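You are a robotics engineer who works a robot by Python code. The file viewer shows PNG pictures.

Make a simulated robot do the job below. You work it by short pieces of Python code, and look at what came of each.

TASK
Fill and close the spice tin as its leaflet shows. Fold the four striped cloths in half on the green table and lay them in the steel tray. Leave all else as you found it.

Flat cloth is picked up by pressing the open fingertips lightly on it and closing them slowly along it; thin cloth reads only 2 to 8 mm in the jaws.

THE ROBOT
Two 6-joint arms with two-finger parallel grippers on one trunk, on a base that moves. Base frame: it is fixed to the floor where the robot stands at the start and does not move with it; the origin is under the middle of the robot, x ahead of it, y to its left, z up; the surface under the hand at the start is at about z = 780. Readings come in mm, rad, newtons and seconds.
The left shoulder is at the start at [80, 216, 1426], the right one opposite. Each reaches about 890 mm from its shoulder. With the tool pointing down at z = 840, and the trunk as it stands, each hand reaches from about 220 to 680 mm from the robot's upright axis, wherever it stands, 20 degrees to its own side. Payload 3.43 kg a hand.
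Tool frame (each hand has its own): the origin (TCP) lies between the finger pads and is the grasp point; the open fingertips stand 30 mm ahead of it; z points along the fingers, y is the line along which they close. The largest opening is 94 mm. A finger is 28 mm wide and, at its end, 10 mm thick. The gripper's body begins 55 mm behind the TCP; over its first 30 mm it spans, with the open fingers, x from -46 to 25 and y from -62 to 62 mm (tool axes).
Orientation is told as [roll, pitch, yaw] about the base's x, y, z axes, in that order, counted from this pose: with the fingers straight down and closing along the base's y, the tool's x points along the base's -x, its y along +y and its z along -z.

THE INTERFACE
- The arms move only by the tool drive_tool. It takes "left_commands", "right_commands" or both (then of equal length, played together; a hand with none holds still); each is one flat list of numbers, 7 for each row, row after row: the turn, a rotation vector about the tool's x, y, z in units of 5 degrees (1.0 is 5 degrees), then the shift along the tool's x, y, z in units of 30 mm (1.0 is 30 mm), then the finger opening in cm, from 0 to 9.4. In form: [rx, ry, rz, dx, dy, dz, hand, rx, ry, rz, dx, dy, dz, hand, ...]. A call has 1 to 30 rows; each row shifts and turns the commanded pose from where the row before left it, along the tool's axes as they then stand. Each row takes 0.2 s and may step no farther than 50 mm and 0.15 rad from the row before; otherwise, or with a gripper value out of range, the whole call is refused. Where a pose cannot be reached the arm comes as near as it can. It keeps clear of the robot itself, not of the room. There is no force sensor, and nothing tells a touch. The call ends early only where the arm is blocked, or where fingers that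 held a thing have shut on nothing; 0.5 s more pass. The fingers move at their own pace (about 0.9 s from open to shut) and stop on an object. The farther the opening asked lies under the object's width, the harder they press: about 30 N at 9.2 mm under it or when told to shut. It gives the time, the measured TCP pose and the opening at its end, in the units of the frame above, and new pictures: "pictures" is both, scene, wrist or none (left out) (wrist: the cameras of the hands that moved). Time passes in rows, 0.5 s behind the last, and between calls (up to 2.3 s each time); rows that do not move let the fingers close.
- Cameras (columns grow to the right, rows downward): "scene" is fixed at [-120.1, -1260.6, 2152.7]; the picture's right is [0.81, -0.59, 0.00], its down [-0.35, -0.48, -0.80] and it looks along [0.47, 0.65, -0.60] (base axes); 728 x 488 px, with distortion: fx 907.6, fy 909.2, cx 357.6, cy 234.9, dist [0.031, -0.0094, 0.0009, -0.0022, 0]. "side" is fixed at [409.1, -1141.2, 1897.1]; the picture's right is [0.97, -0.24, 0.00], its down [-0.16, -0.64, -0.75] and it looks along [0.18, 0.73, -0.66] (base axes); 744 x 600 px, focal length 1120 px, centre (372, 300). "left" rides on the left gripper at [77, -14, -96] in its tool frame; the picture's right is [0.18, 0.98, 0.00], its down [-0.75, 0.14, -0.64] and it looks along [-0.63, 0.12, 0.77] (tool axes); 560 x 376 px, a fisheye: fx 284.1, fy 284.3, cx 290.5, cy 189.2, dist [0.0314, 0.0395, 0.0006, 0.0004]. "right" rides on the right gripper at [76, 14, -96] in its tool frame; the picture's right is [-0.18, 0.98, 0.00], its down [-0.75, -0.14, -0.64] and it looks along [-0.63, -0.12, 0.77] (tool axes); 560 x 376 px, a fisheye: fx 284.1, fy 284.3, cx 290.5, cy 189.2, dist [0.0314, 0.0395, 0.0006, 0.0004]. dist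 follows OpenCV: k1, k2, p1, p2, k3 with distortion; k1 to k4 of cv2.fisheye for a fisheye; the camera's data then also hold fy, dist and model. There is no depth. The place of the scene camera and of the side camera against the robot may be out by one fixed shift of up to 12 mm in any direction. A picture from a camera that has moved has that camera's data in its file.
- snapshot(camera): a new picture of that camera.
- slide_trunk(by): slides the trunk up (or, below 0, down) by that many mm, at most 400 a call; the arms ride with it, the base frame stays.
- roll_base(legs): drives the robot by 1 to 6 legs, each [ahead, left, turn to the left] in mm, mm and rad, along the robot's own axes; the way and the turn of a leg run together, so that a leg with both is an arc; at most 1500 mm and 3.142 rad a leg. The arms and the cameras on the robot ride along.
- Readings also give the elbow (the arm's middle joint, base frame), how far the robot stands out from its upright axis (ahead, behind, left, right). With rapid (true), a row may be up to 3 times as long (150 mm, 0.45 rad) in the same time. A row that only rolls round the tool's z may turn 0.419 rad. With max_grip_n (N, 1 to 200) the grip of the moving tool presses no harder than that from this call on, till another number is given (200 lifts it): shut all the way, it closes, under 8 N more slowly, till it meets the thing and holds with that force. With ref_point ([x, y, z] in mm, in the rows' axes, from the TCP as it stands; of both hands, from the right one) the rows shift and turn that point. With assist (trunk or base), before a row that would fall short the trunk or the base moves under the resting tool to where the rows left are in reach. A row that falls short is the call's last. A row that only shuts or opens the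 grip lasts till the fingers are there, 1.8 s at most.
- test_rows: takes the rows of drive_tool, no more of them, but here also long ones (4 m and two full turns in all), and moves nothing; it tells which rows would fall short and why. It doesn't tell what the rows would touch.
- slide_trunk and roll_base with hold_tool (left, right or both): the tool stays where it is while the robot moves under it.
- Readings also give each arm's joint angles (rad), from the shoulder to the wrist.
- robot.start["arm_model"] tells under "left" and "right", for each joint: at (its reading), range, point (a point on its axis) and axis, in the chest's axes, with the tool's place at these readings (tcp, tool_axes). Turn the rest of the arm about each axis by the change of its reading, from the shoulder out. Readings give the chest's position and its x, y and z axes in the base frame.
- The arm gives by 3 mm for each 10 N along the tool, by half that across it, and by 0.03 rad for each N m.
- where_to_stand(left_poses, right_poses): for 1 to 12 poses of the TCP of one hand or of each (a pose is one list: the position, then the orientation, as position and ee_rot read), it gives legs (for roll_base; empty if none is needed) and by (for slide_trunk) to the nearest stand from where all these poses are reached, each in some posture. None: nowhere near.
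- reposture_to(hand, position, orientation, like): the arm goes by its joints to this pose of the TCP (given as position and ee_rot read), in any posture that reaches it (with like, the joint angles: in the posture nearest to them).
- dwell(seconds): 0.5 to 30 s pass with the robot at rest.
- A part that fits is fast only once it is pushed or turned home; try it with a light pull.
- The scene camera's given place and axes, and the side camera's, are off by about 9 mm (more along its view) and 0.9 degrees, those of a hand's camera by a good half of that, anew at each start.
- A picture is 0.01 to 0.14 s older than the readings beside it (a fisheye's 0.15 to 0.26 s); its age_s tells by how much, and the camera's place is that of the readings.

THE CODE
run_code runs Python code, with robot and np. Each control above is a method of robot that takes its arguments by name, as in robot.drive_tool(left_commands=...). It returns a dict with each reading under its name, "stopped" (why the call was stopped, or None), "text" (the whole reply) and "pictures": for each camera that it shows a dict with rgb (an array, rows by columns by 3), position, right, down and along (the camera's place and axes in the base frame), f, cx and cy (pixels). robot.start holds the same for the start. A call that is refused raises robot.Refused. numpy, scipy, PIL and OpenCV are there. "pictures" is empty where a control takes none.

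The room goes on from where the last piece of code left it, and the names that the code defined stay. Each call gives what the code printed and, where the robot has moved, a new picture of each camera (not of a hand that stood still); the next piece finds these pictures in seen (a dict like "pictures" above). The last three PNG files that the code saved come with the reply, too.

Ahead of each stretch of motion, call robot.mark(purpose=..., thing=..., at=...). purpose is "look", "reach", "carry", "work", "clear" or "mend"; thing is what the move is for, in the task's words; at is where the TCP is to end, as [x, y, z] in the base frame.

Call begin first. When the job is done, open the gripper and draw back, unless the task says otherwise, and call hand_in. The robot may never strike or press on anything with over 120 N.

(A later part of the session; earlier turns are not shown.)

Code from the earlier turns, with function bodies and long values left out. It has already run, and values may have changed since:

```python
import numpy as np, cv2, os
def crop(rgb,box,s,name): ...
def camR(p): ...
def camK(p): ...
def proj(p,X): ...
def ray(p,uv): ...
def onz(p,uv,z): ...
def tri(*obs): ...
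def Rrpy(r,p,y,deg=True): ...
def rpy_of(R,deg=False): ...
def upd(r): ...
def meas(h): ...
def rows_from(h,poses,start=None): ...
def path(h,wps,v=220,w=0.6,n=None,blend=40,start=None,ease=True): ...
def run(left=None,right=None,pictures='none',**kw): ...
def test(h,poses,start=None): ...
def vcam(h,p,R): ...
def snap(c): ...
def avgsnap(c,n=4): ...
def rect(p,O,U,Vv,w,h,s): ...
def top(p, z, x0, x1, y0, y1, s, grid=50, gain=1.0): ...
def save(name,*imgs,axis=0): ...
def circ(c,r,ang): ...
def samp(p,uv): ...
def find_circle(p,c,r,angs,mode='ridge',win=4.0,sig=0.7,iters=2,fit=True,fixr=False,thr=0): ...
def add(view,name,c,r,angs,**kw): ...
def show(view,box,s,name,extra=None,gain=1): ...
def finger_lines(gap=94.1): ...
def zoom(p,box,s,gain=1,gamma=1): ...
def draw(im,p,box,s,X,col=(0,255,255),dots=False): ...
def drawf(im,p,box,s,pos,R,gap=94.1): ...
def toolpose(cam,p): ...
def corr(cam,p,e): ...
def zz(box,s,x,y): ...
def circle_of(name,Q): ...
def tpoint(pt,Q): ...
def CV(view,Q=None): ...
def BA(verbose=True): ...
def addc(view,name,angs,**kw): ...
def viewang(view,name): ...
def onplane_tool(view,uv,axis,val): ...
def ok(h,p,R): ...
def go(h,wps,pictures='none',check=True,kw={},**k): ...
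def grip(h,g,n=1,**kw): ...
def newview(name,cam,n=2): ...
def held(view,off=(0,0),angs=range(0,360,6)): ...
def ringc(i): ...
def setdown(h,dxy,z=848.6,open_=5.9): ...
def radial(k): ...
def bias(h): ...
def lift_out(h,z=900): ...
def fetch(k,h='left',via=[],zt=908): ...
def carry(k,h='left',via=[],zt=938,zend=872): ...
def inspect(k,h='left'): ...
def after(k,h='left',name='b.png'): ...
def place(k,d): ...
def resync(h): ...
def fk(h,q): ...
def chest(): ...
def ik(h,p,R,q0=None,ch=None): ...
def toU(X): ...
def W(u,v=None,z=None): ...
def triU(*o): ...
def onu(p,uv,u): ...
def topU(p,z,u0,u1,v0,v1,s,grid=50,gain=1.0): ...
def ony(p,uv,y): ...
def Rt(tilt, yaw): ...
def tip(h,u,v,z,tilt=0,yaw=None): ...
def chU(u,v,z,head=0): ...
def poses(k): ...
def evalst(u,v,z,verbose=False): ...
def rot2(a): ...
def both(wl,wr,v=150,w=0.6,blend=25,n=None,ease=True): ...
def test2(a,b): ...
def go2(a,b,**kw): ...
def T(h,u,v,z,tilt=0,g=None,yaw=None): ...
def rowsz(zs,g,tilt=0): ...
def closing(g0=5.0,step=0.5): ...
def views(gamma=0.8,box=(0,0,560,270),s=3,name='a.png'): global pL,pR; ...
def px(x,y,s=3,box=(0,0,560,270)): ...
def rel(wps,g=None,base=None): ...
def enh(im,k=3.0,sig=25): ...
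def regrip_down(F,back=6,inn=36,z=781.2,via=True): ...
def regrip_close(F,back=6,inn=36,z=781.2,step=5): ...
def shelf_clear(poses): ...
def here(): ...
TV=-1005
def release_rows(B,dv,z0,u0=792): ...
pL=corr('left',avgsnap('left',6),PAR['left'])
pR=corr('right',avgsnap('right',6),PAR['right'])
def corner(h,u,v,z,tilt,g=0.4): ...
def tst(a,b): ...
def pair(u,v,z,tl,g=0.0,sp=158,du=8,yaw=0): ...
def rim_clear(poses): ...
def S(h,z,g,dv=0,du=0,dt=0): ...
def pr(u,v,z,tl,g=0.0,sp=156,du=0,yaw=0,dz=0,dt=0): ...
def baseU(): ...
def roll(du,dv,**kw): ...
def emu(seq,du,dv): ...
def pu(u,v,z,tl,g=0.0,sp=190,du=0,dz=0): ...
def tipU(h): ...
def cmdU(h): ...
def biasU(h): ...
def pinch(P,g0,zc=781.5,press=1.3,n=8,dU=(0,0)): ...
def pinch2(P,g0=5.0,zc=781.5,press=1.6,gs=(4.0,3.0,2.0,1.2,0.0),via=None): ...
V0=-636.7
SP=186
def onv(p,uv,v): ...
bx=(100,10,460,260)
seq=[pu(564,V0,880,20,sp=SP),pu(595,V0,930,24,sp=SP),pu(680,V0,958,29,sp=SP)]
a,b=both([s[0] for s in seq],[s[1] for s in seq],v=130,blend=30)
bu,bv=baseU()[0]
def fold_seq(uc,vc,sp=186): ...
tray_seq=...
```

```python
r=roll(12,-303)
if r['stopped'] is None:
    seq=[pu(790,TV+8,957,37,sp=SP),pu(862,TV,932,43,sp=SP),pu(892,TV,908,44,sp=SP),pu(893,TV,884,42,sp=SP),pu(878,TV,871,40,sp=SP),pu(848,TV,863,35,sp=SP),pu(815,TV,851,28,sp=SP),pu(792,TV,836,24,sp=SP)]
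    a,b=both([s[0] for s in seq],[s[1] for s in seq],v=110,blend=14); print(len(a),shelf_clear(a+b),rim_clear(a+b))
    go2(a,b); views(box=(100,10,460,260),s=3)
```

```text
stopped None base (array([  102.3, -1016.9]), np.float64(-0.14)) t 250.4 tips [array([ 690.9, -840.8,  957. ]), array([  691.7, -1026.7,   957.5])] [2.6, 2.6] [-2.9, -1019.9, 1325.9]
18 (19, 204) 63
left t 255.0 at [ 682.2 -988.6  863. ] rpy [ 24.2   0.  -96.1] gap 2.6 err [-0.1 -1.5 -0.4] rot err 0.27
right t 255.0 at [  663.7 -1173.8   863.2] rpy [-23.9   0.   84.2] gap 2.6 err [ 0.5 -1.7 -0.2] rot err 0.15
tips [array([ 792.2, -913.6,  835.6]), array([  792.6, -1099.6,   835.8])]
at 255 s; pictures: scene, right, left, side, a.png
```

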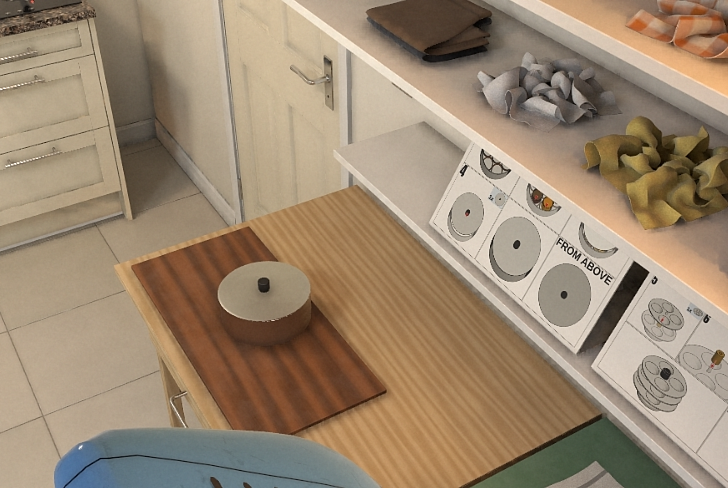

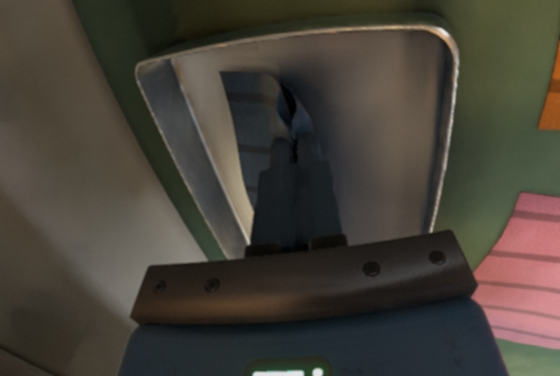

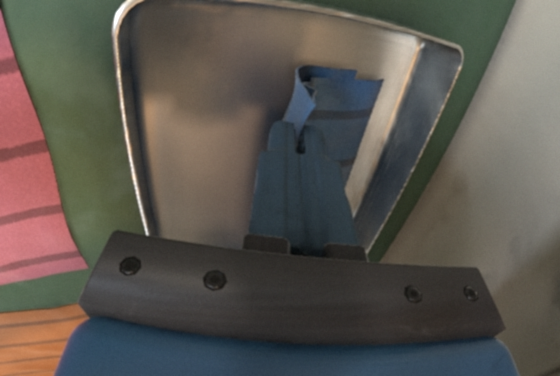

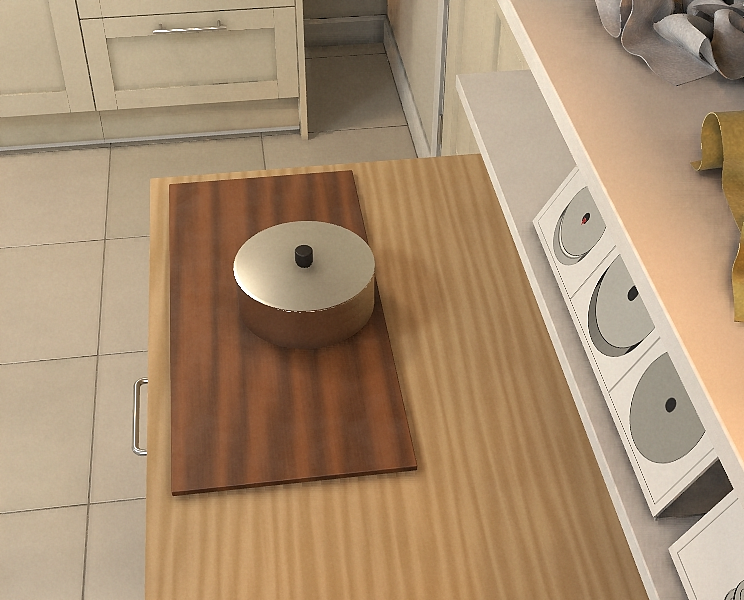

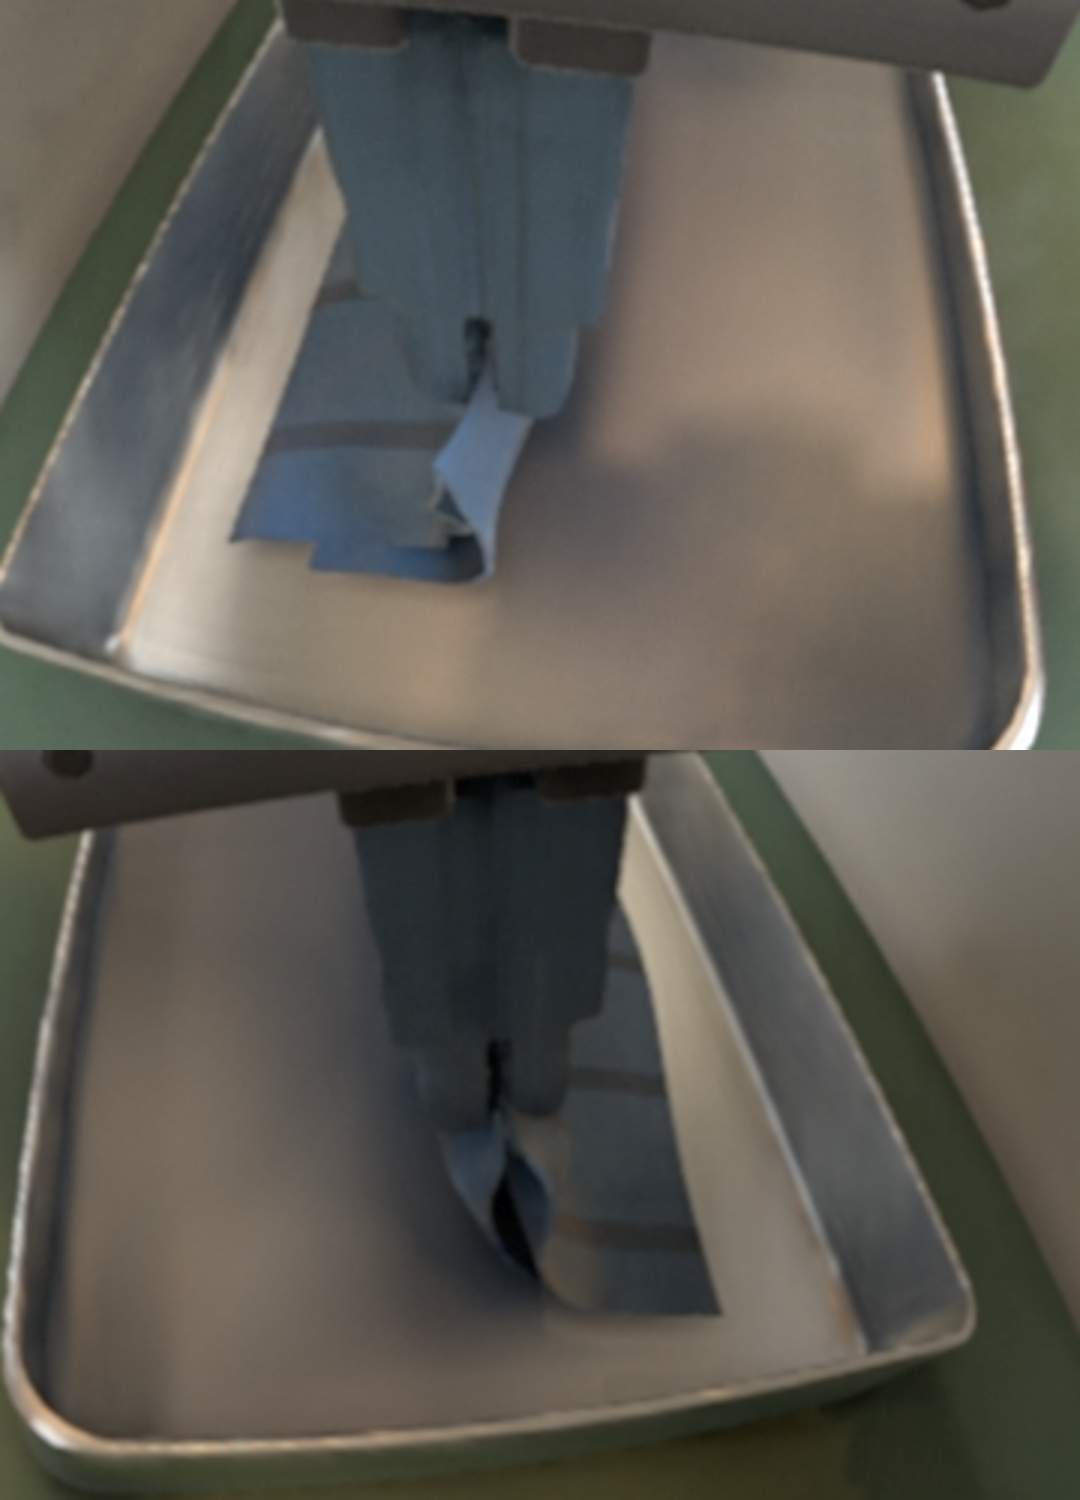

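```python
bx=(100,10,460,260)
for nm,p,pts in (('L',pL,[(230,541),(310,568)]),('R',pR,[(720,1313),(622,900)])):
    for q in pts: print(nm,q,toU(onz(p,px(*q,3,bx),786.5)[0]).round(1))
def finger_rim(poses):
    m=1e9
    for p,R,g in poses:
        for zz,th in ((30,10),(15,11),(10,20),(-10,24),(-50,26)):
            for sy in(-1,1):
                X=toU(p+R@np.array([0,sy*(g*5+th),zz])); m=min(m,np.hypot(max(0,X[0]-718) if X[0]>718 else max(0,712-X[0]),max(0,X[2]-821)))
    return round(m,1)
seq=[pu(776,TV,810,23,sp=SP),pu(765,TV,795,22,sp=SP)]
a,b=both([s[0] for s in seq],[s[1] for s in seq],v=90,blend=10)
rl=[pu(764,TV,796.5,22,1.4,sp=SP),pu(763,TV,799,22,2.2,sp=SP),pu(762,TV,803,22,2.4,sp=SP),pu(761,TV,812,22,2.4,sp=SP),pu(760,TV,828,22,2.4,sp=SP),pu(760,TV,848,22,2.4,sp=SP),pu(760,TV,864,22,2.4,sp=SP),pu(760,TV,872,22,2.4,sp=SP)]
print(finger_rim(a+[s[0] for s in rl]))
go2(a,b); views(box=(100,10,460,260),s=3)
```

```text
L (230, 541) [ 887.1 -891.5  786.5]
L (310, 568) [ 859.  -887.   786.5]
R (720, 1313) [  872.  -1136.5   786.5]
R (622, 900) [ 889.5 -986.5  786.5]
2.0
left t 256.5 at [ 656.  -986.5  823.2] rpy [ 22.1   0.1 -96. ] gap 2.6 err [-0.4 -2.1  0.4] rot err 0.19
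right t 256.5 at [  637.6 -1171.5   822.2] rpy [-22.    0.   84.3] gap 2.6 err [ 0.3 -2.1 -0.6] rot err 0.16
tips [array([ 764.9, -914.1,  795.4]), array([  765.5, -1100. ,   794.4])]
at 256 s; pictures: scene, right, left, side, a.png
```

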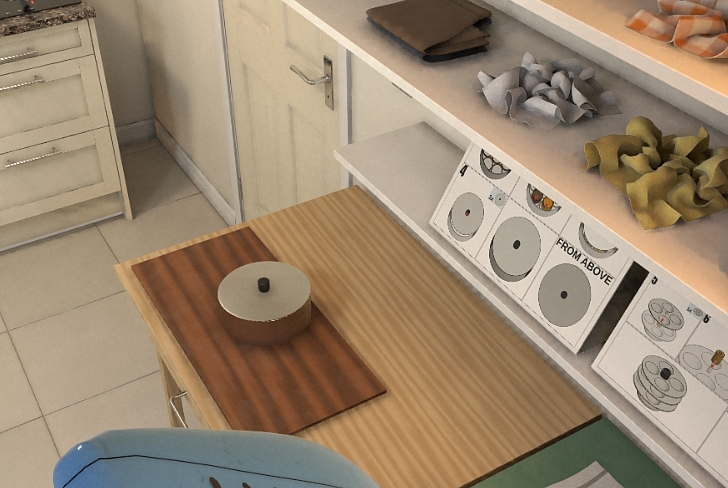

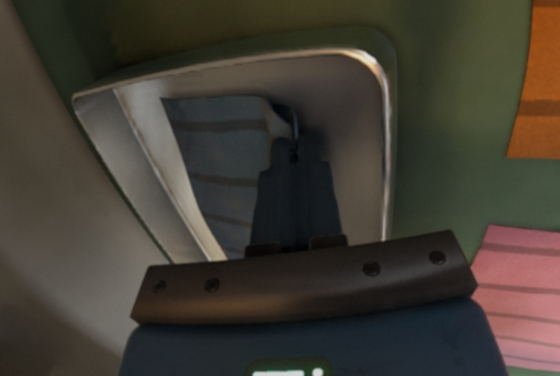

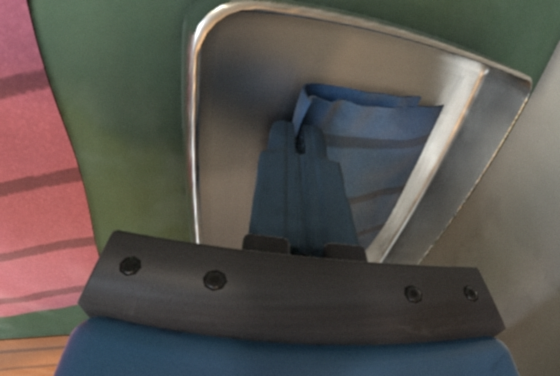

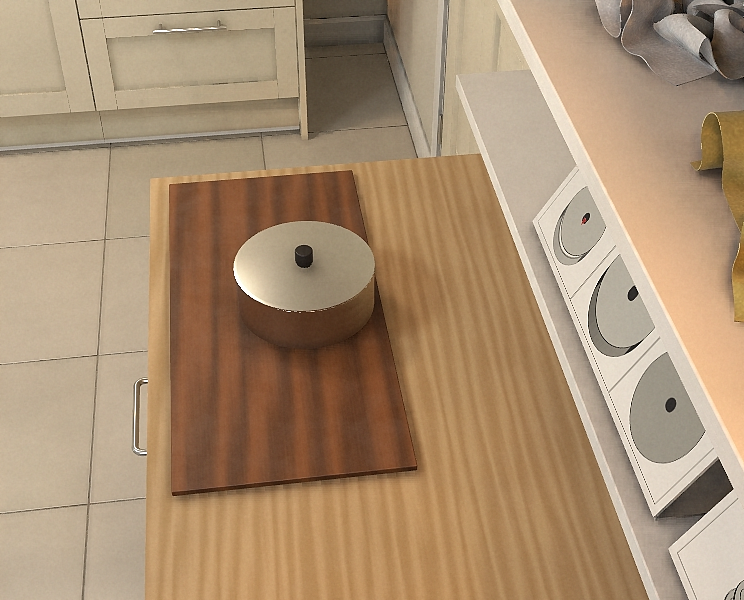

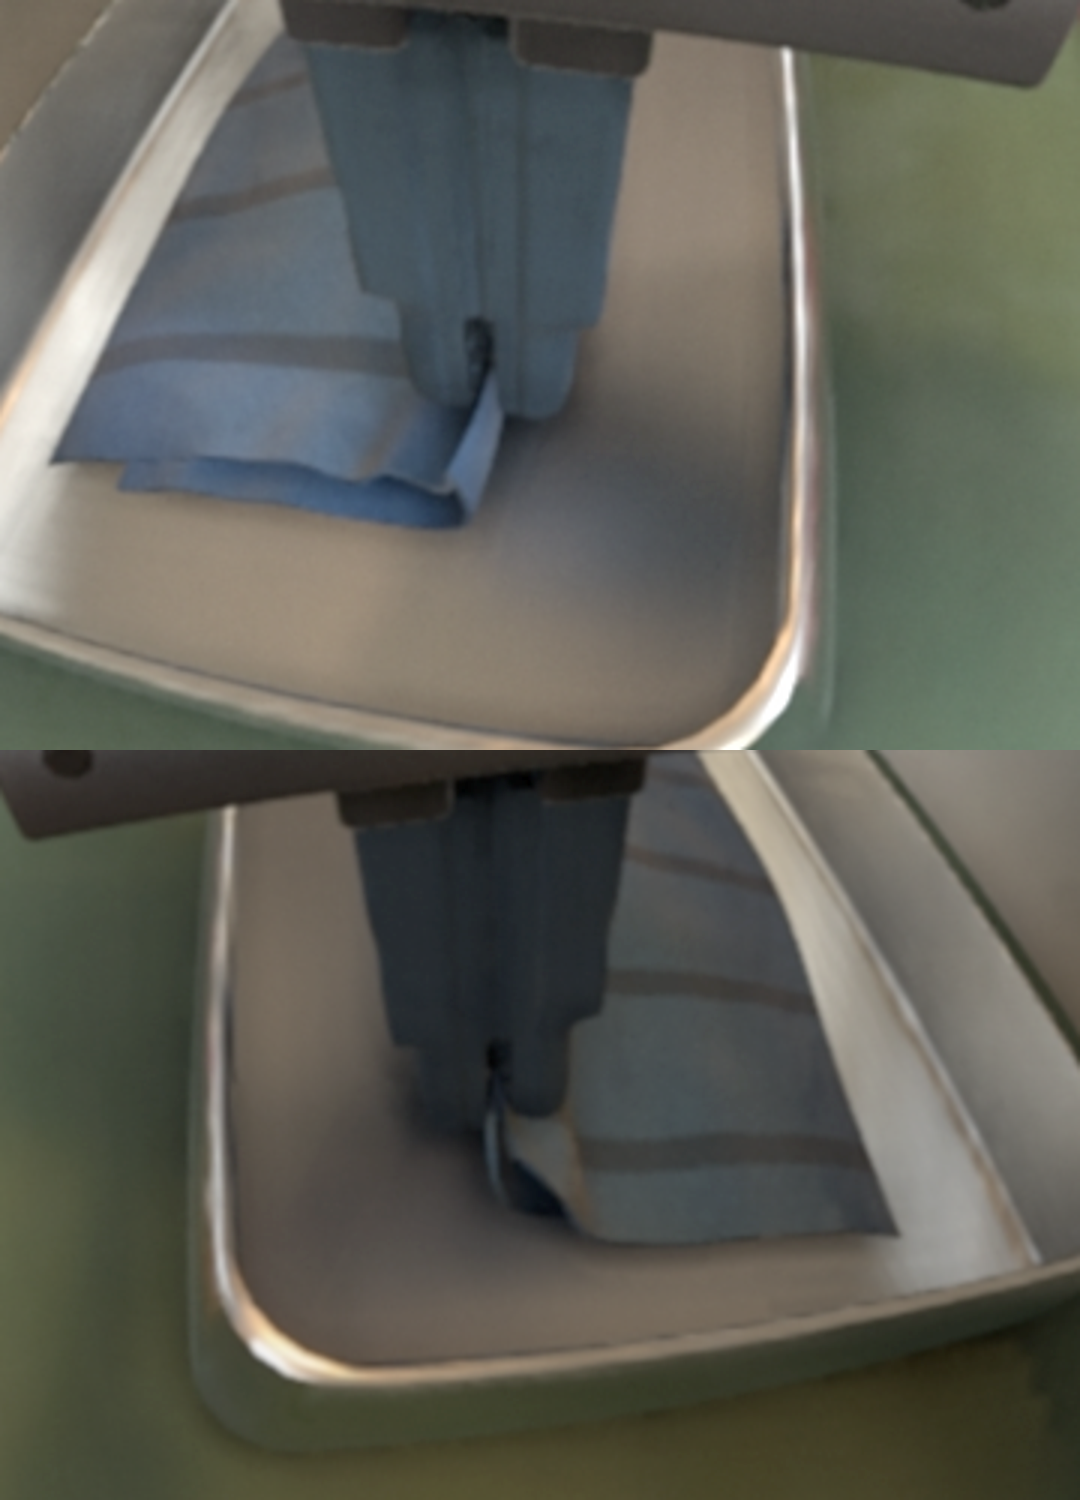

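```python
robot.mark(purpose='clear',thing='blue striped cloth',at=list(rl[-1][0][0]))
go2([s[0] for s in rl],[s[1] for s in rl]); views()
save('b.png',topU(pL,787,690,950,-1180,-830,2.6,grid=25),topU(pR,787,690,950,-1180,-830,2.6,grid=25,gain=1.4))
```

```text
left t 258.5 at [ 651.6 -986.   899.2] rpy [ 22.    0.1 -96. ] gap 24.4 err [ 0.2 -2.1 -0.6] rot err 0.19
right t 258.5 at [  632.7 -1171.    899.5] rpy [-22.1   0.   84.3] gap 24.4 err [ 0.4 -2.1 -0.3] rot err 0.20
tips [array([ 760.4, -914. ,  871.4]), array([  760.6, -1100. ,   871.7])]
at 258 s; pictures: scene, right, left, side, a.png, b.png
```

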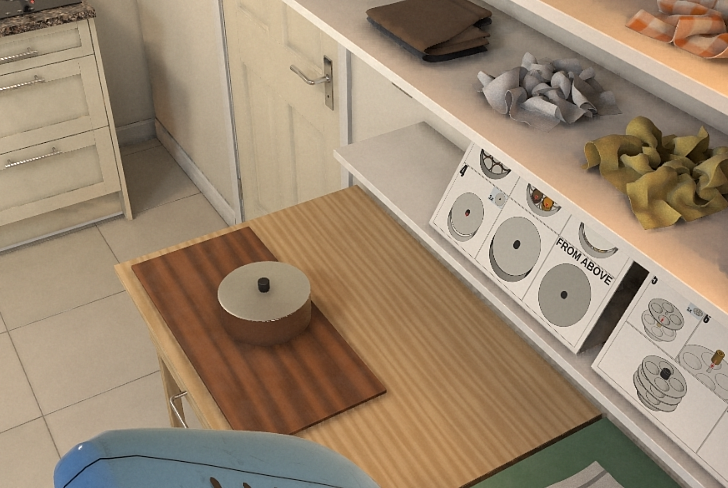

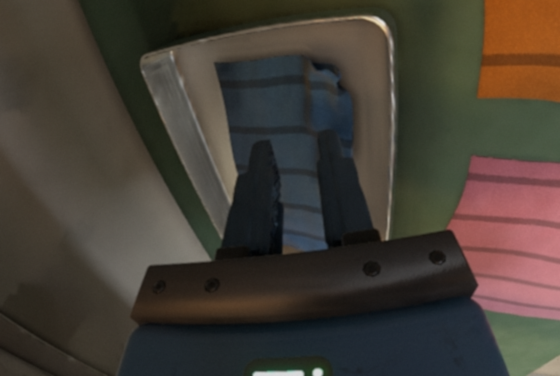

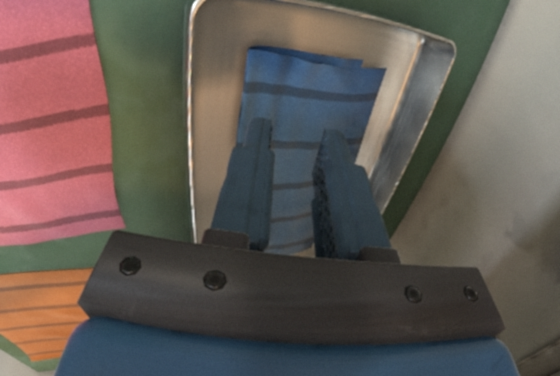

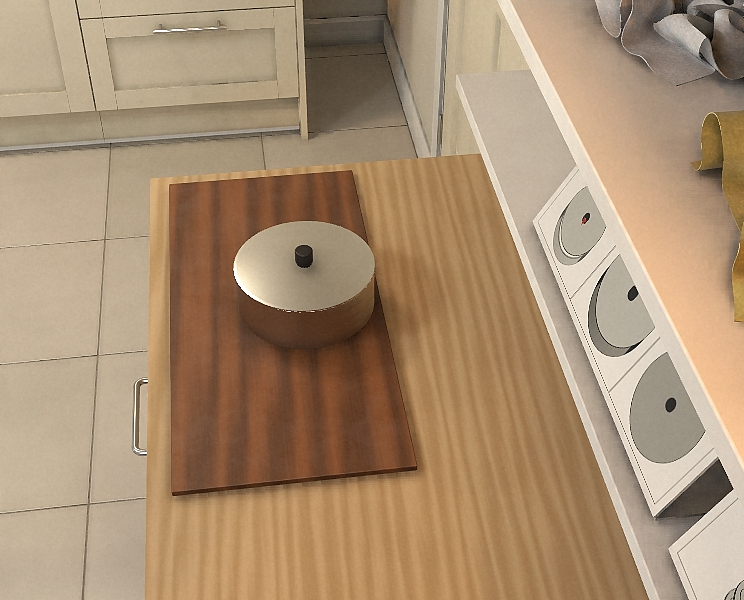

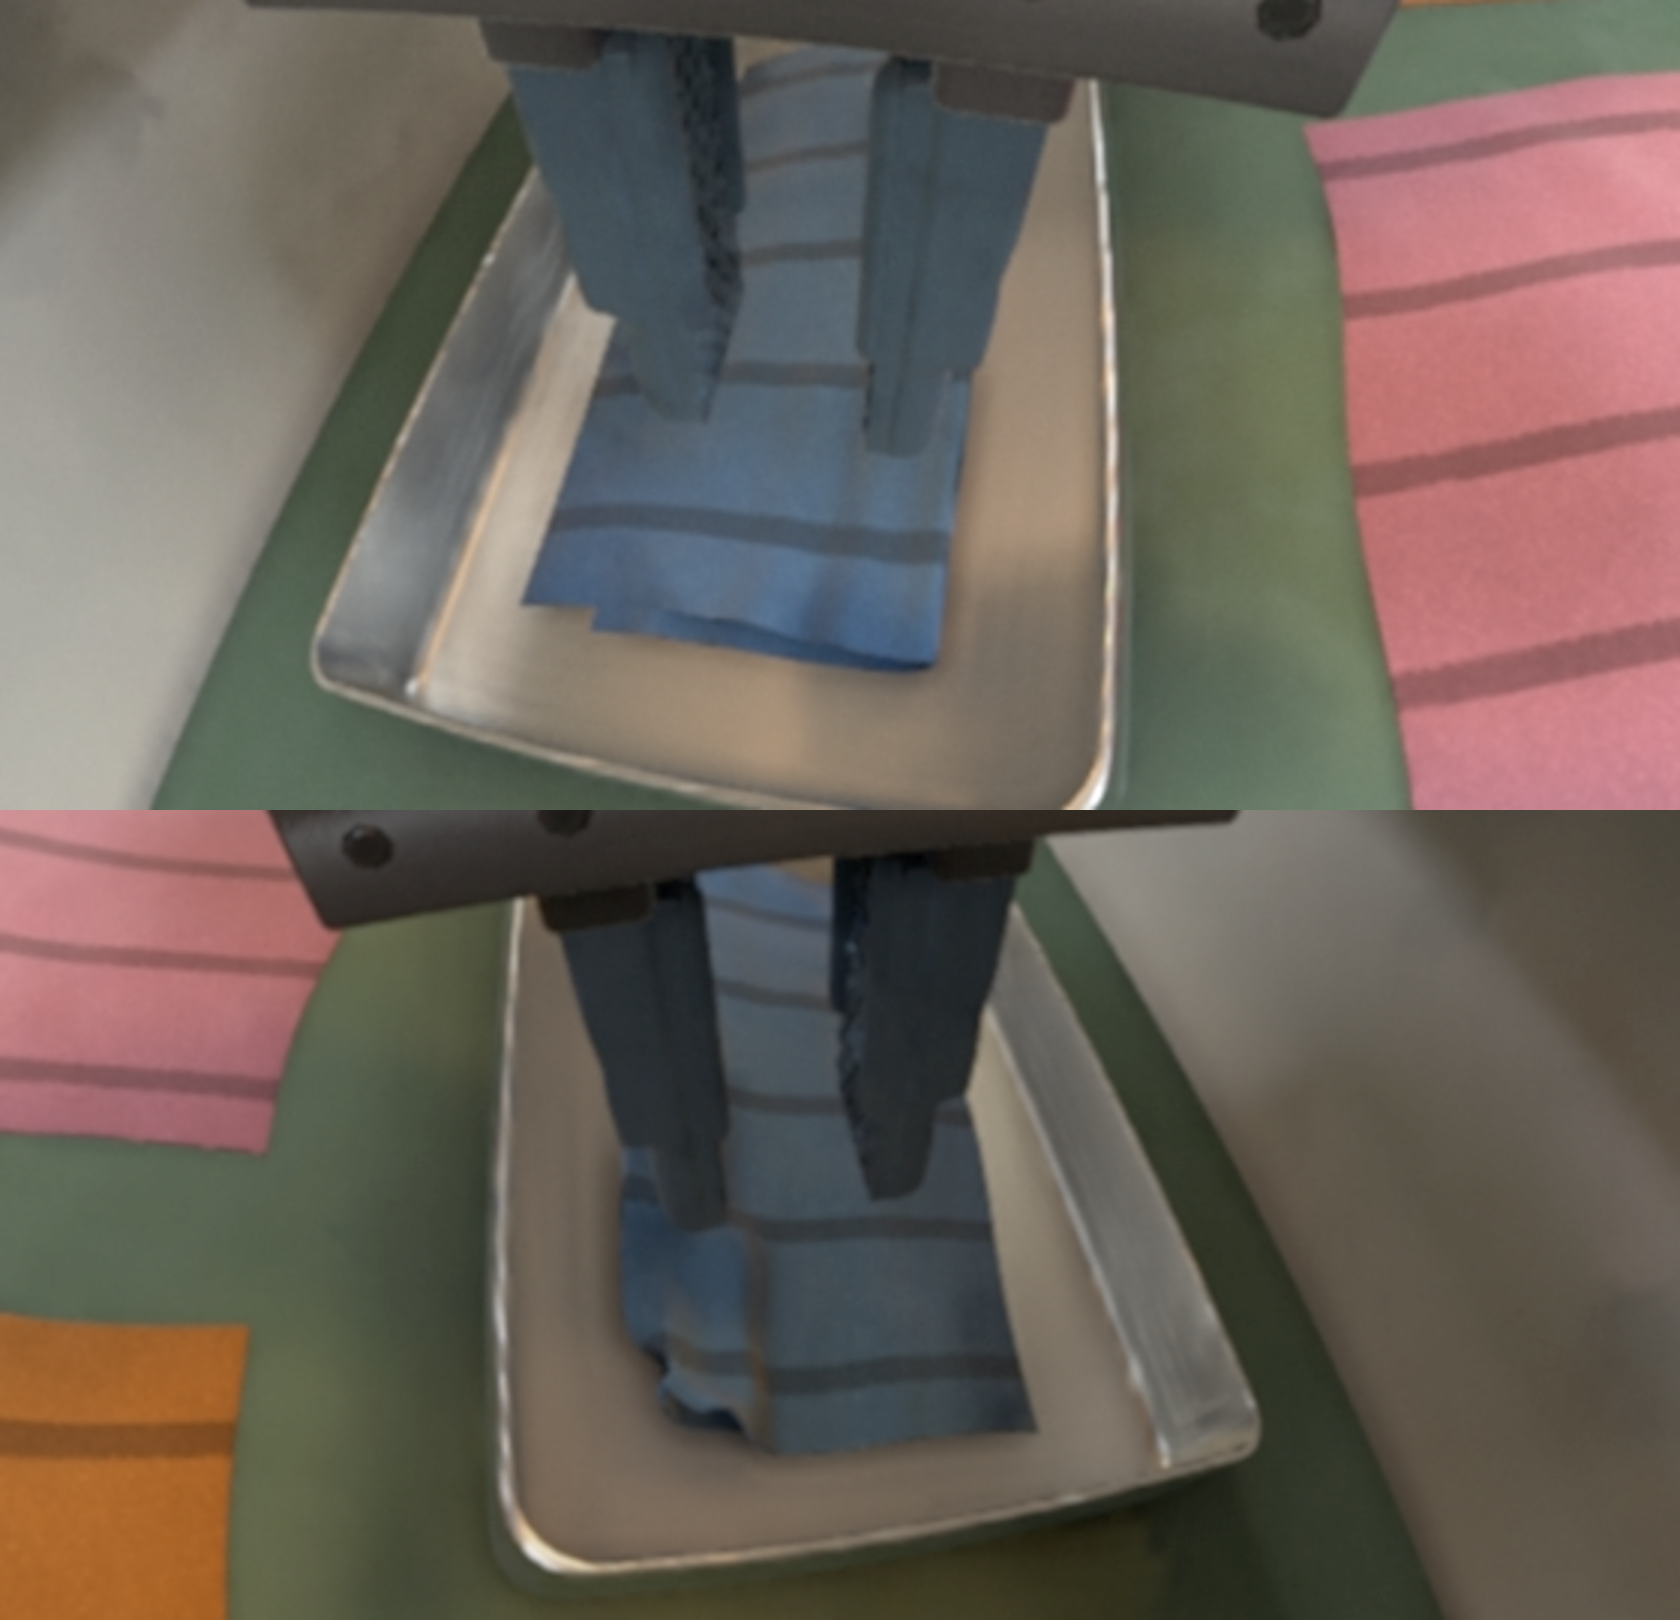

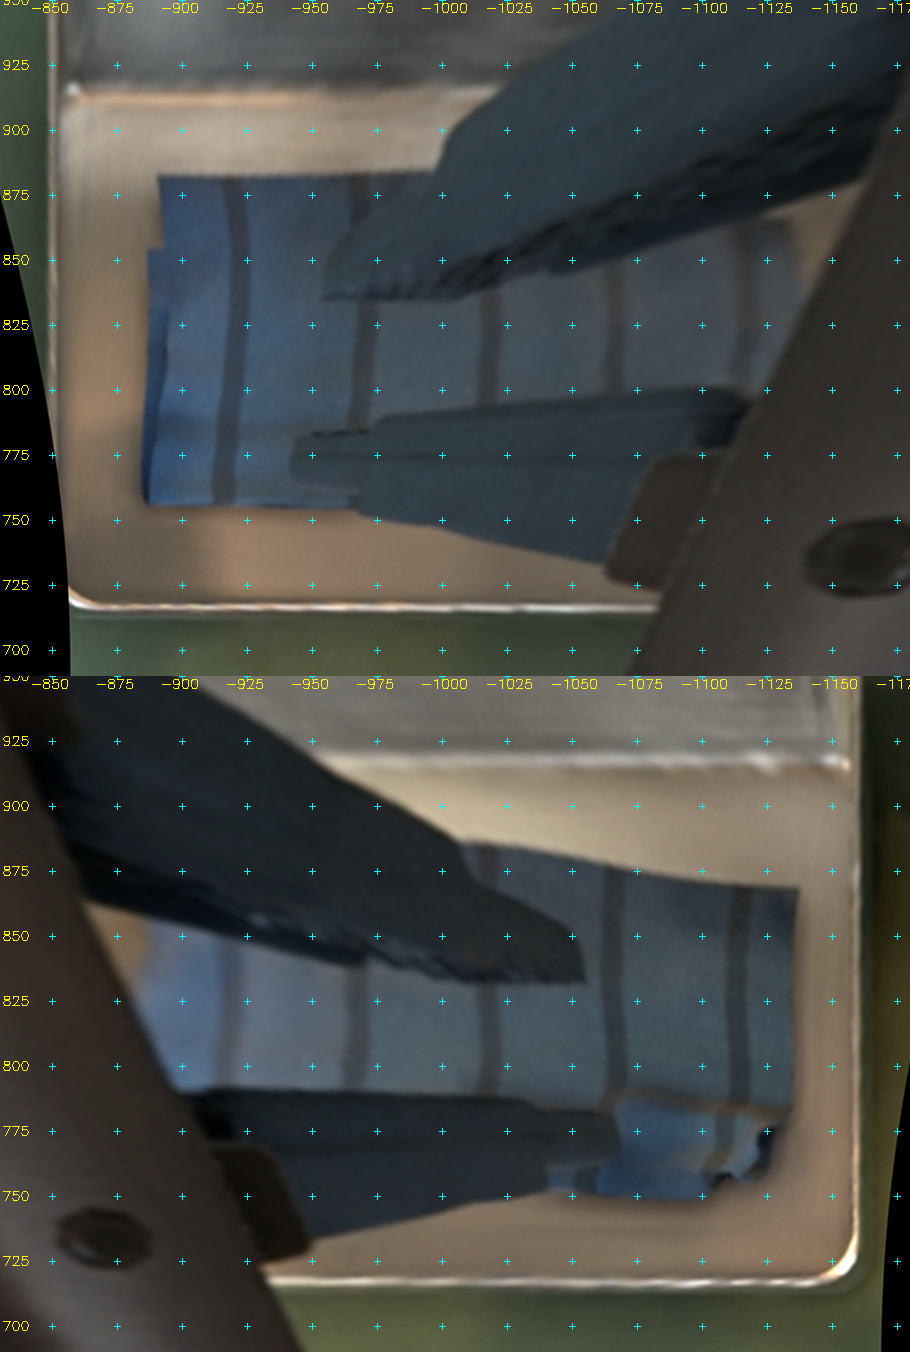

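```python
def pat(h,u,v,zc,t=5): return [T(h,u+13,v,zc+34,t+6,0.3),T(h,u+12,v,zc+20,t+1,0.3),T(h,u+5,v,zc+10,t,0.3),T(h,u,v,zc+1.5,t,0.3)]
a,b=both(pat('left',746,-925,788),pat('right',750,-1097,788),v=75,blend=6)
a2=[T('left',746,-925,789,5,0.3),T('left',746,-925,796,5,0.3),T('left',746,-925,815,7,0.3),T('left',744,-924,842,11,0.6),T('left',738,-920,866,15,1.4),T('left',730,-915,880,17,2.2)]
b2=[T('right',750,-1097,789,5,0.3),T('right',750,-1097,796,5,0.3),T('right',750,-1097,815,7,0.3),T('right',746,-1096,842,11,0.6),T('right',738,-1094,866,15,1.4),T('right',730,-1090,880,17,2.2)]
print(len(a),finger_rim(a+b+a2+b2),rim_clear(a+b),shelf_clear(a+b+a2+b2))
robot.mark(purpose='work',thing='blue striped cloth (pat the fold flat)',at=list(a2[0][0]))
go2(a+a2,b+b2); views()
save('b.png',topU(pL,787,690,950,-1180,-830,2.6,grid=25),topU(pR,787,690,950,-1180,-830,2.6,grid=25,gain=1.4))
```

```text
8 4.8 55 (36, 204)
left t 262.4 at [ 623.9 -986.2  908.8] rpy [ 16.8   0.1 -96. ] gap 21.8 err [ 0.2 -2.1  0.1] rot err 0.28
right t 262.4 at [  606.  -1159.9   908.9] rpy [-17.   -0.1  84.2] gap 22.1 err [ 0.2 -1.7  0.2] rot err 0.16
tips [array([ 730.3, -917.1,  880.1]), array([  730.4, -1091.6,   880.2])]
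at 262 s; pictures: scene, right, left, side, a.png, b.png
```

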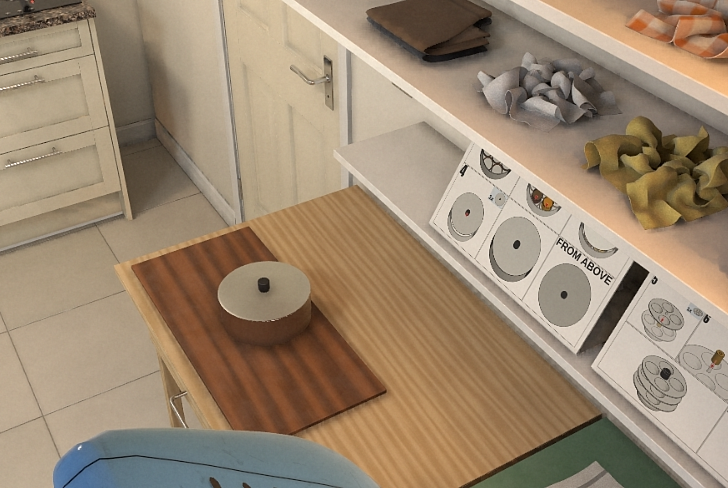

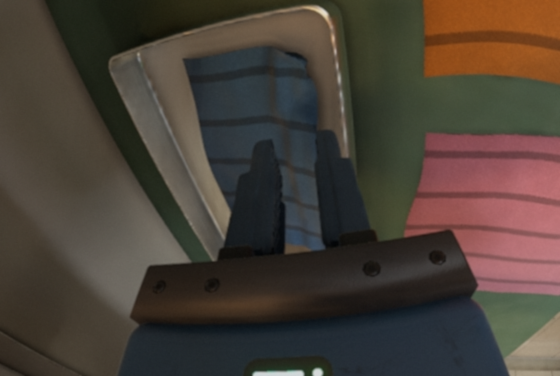

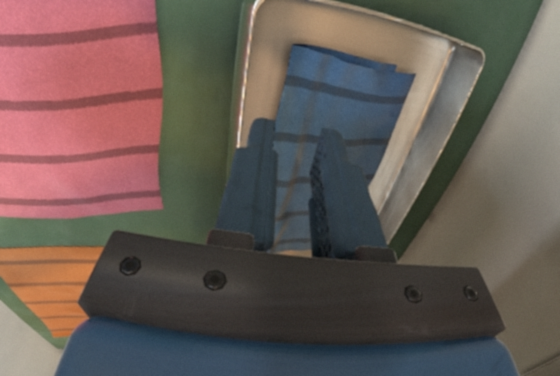

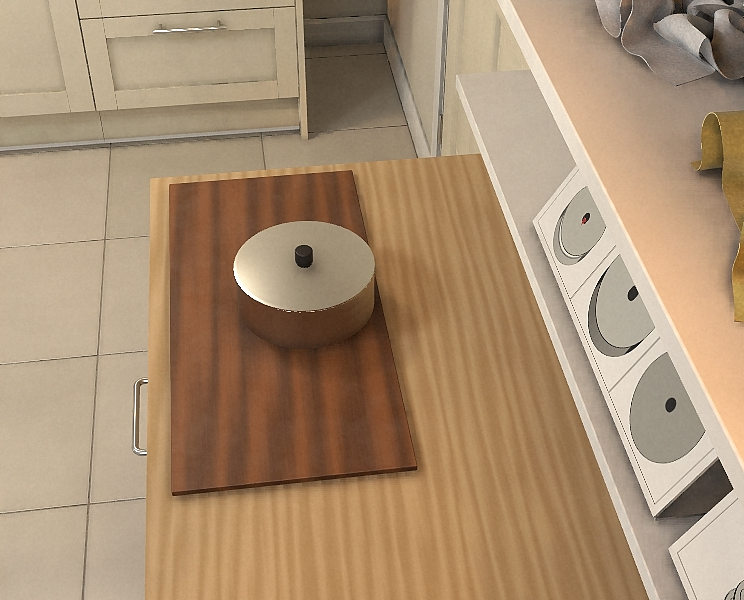

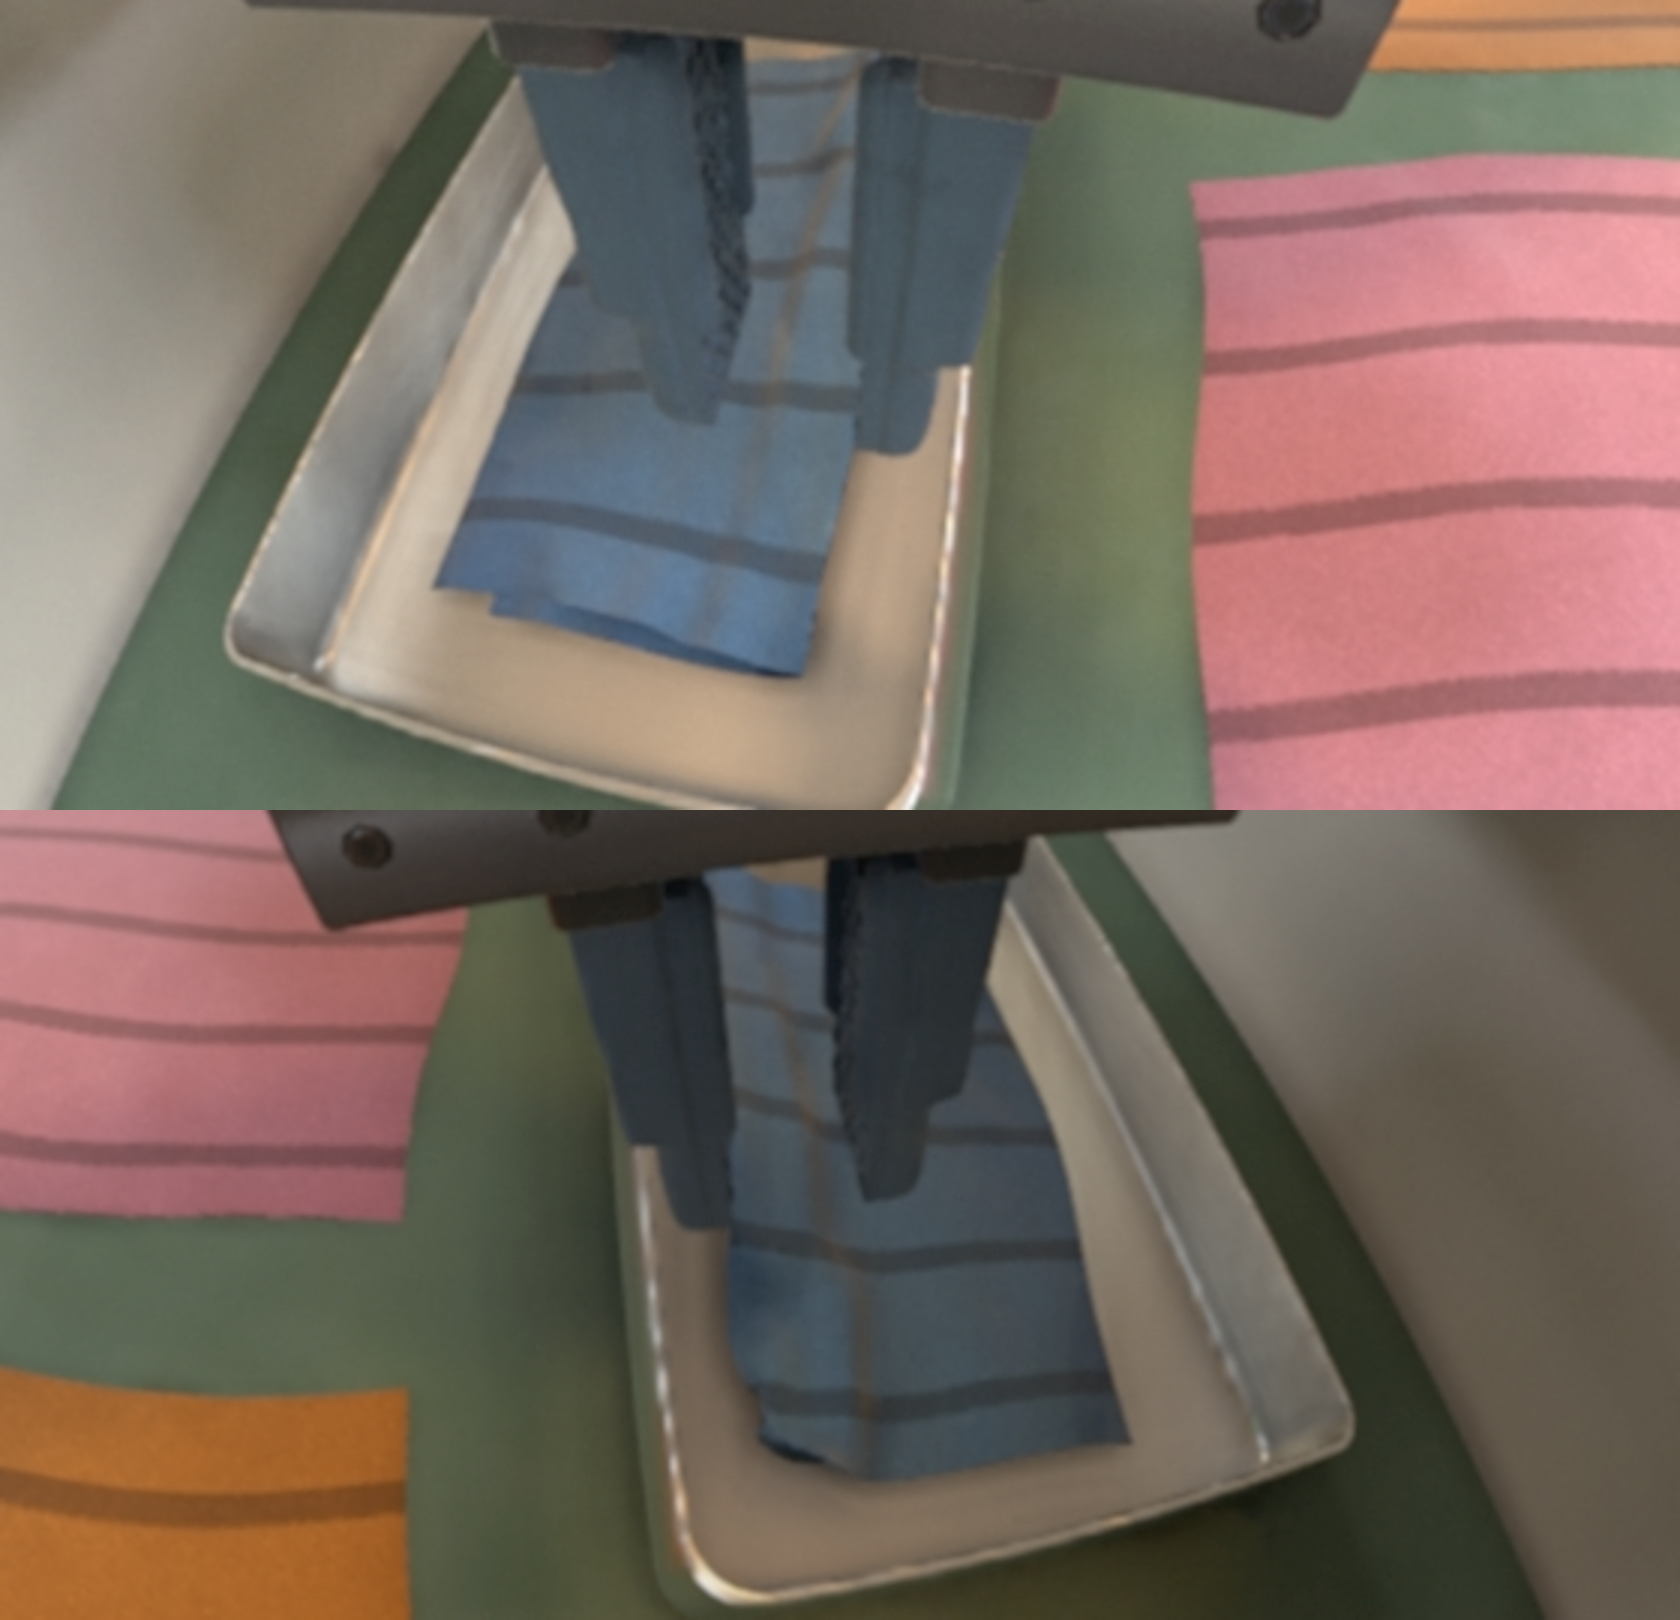

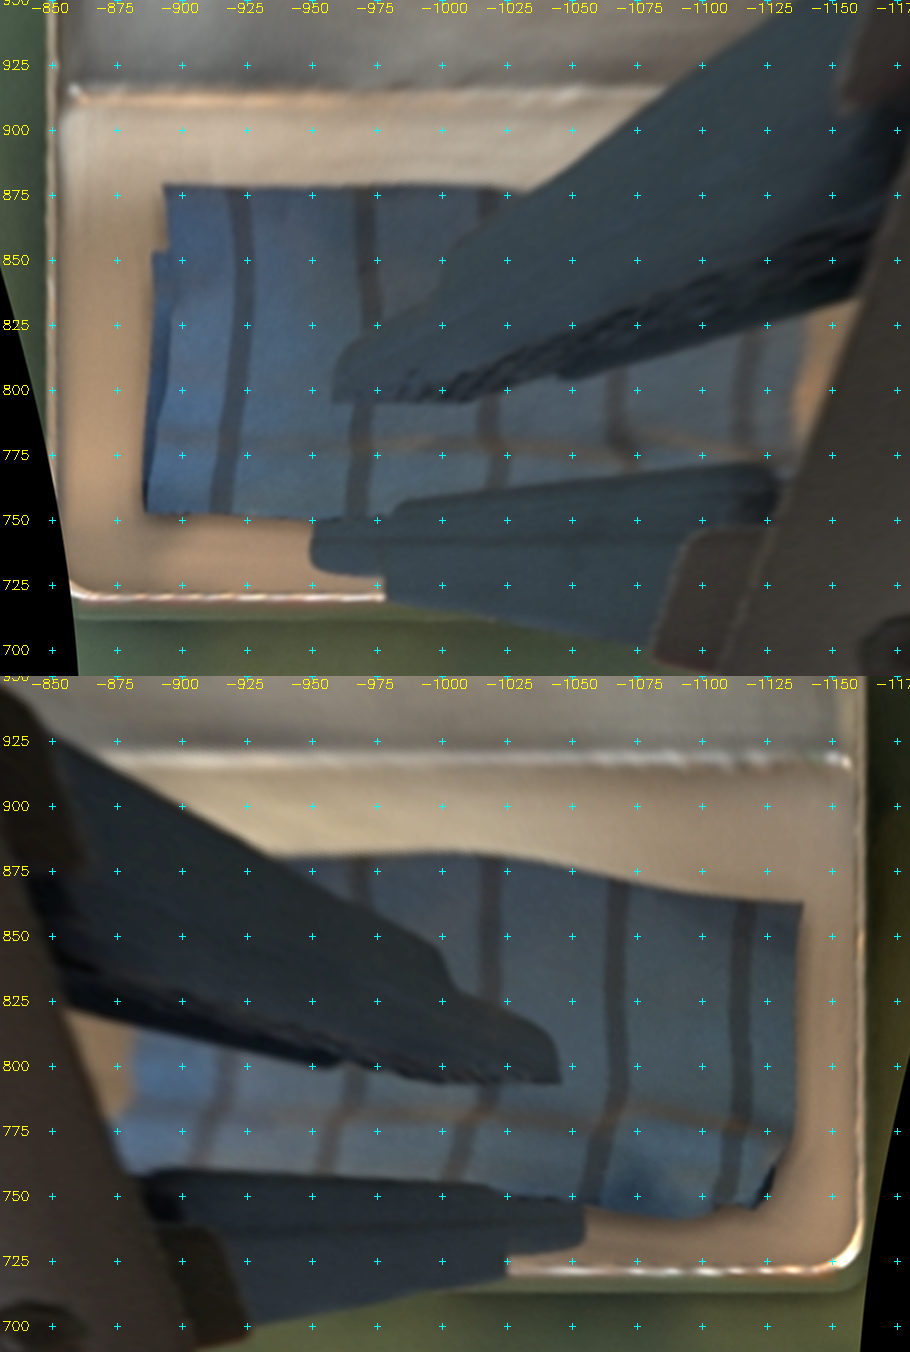

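```python
seq=[pu(640,-965,880,14,4.5,sp=182),pu(560,-932,858,8,5.0,sp=188),pu(524,-926,838,5,5.0,sp=190)]
a,b=both([s[0] for s in seq],[s[1] for s in seq],v=170,blend=30)
robot.mark(purpose='reach',thing='pink striped cloth (middle line)',at=list(T('left',524,-831,781,0,5)[0]))
go2(a,b); views(s=2)
save('b.png',topU(pL,781.5,370,690,-1090,-770,2.6,grid=25),topU(pR,781.5,370,690,-1090,-770,2.6,grid=25),axis=1)
```

```text
left t 264.7 at [ 432.9 -882.4  867.5] rpy [  4.9   0.1 -96.1] gap 48.5 err [-0.6 -2.4 -0.4] rot err 0.25
right t 264.7 at [  413.7 -1070.2   868.2] rpy [-5.  -0.2 84. ] gap 48.2 err [-0.3 -1.2  0.3] rot err 0.21
tips [array([ 523.6, -833.4,  837.6]), array([  523.8, -1022.1,   838.3])]
at 265 s; pictures: scene, right, left, side, a.png, b.png
```

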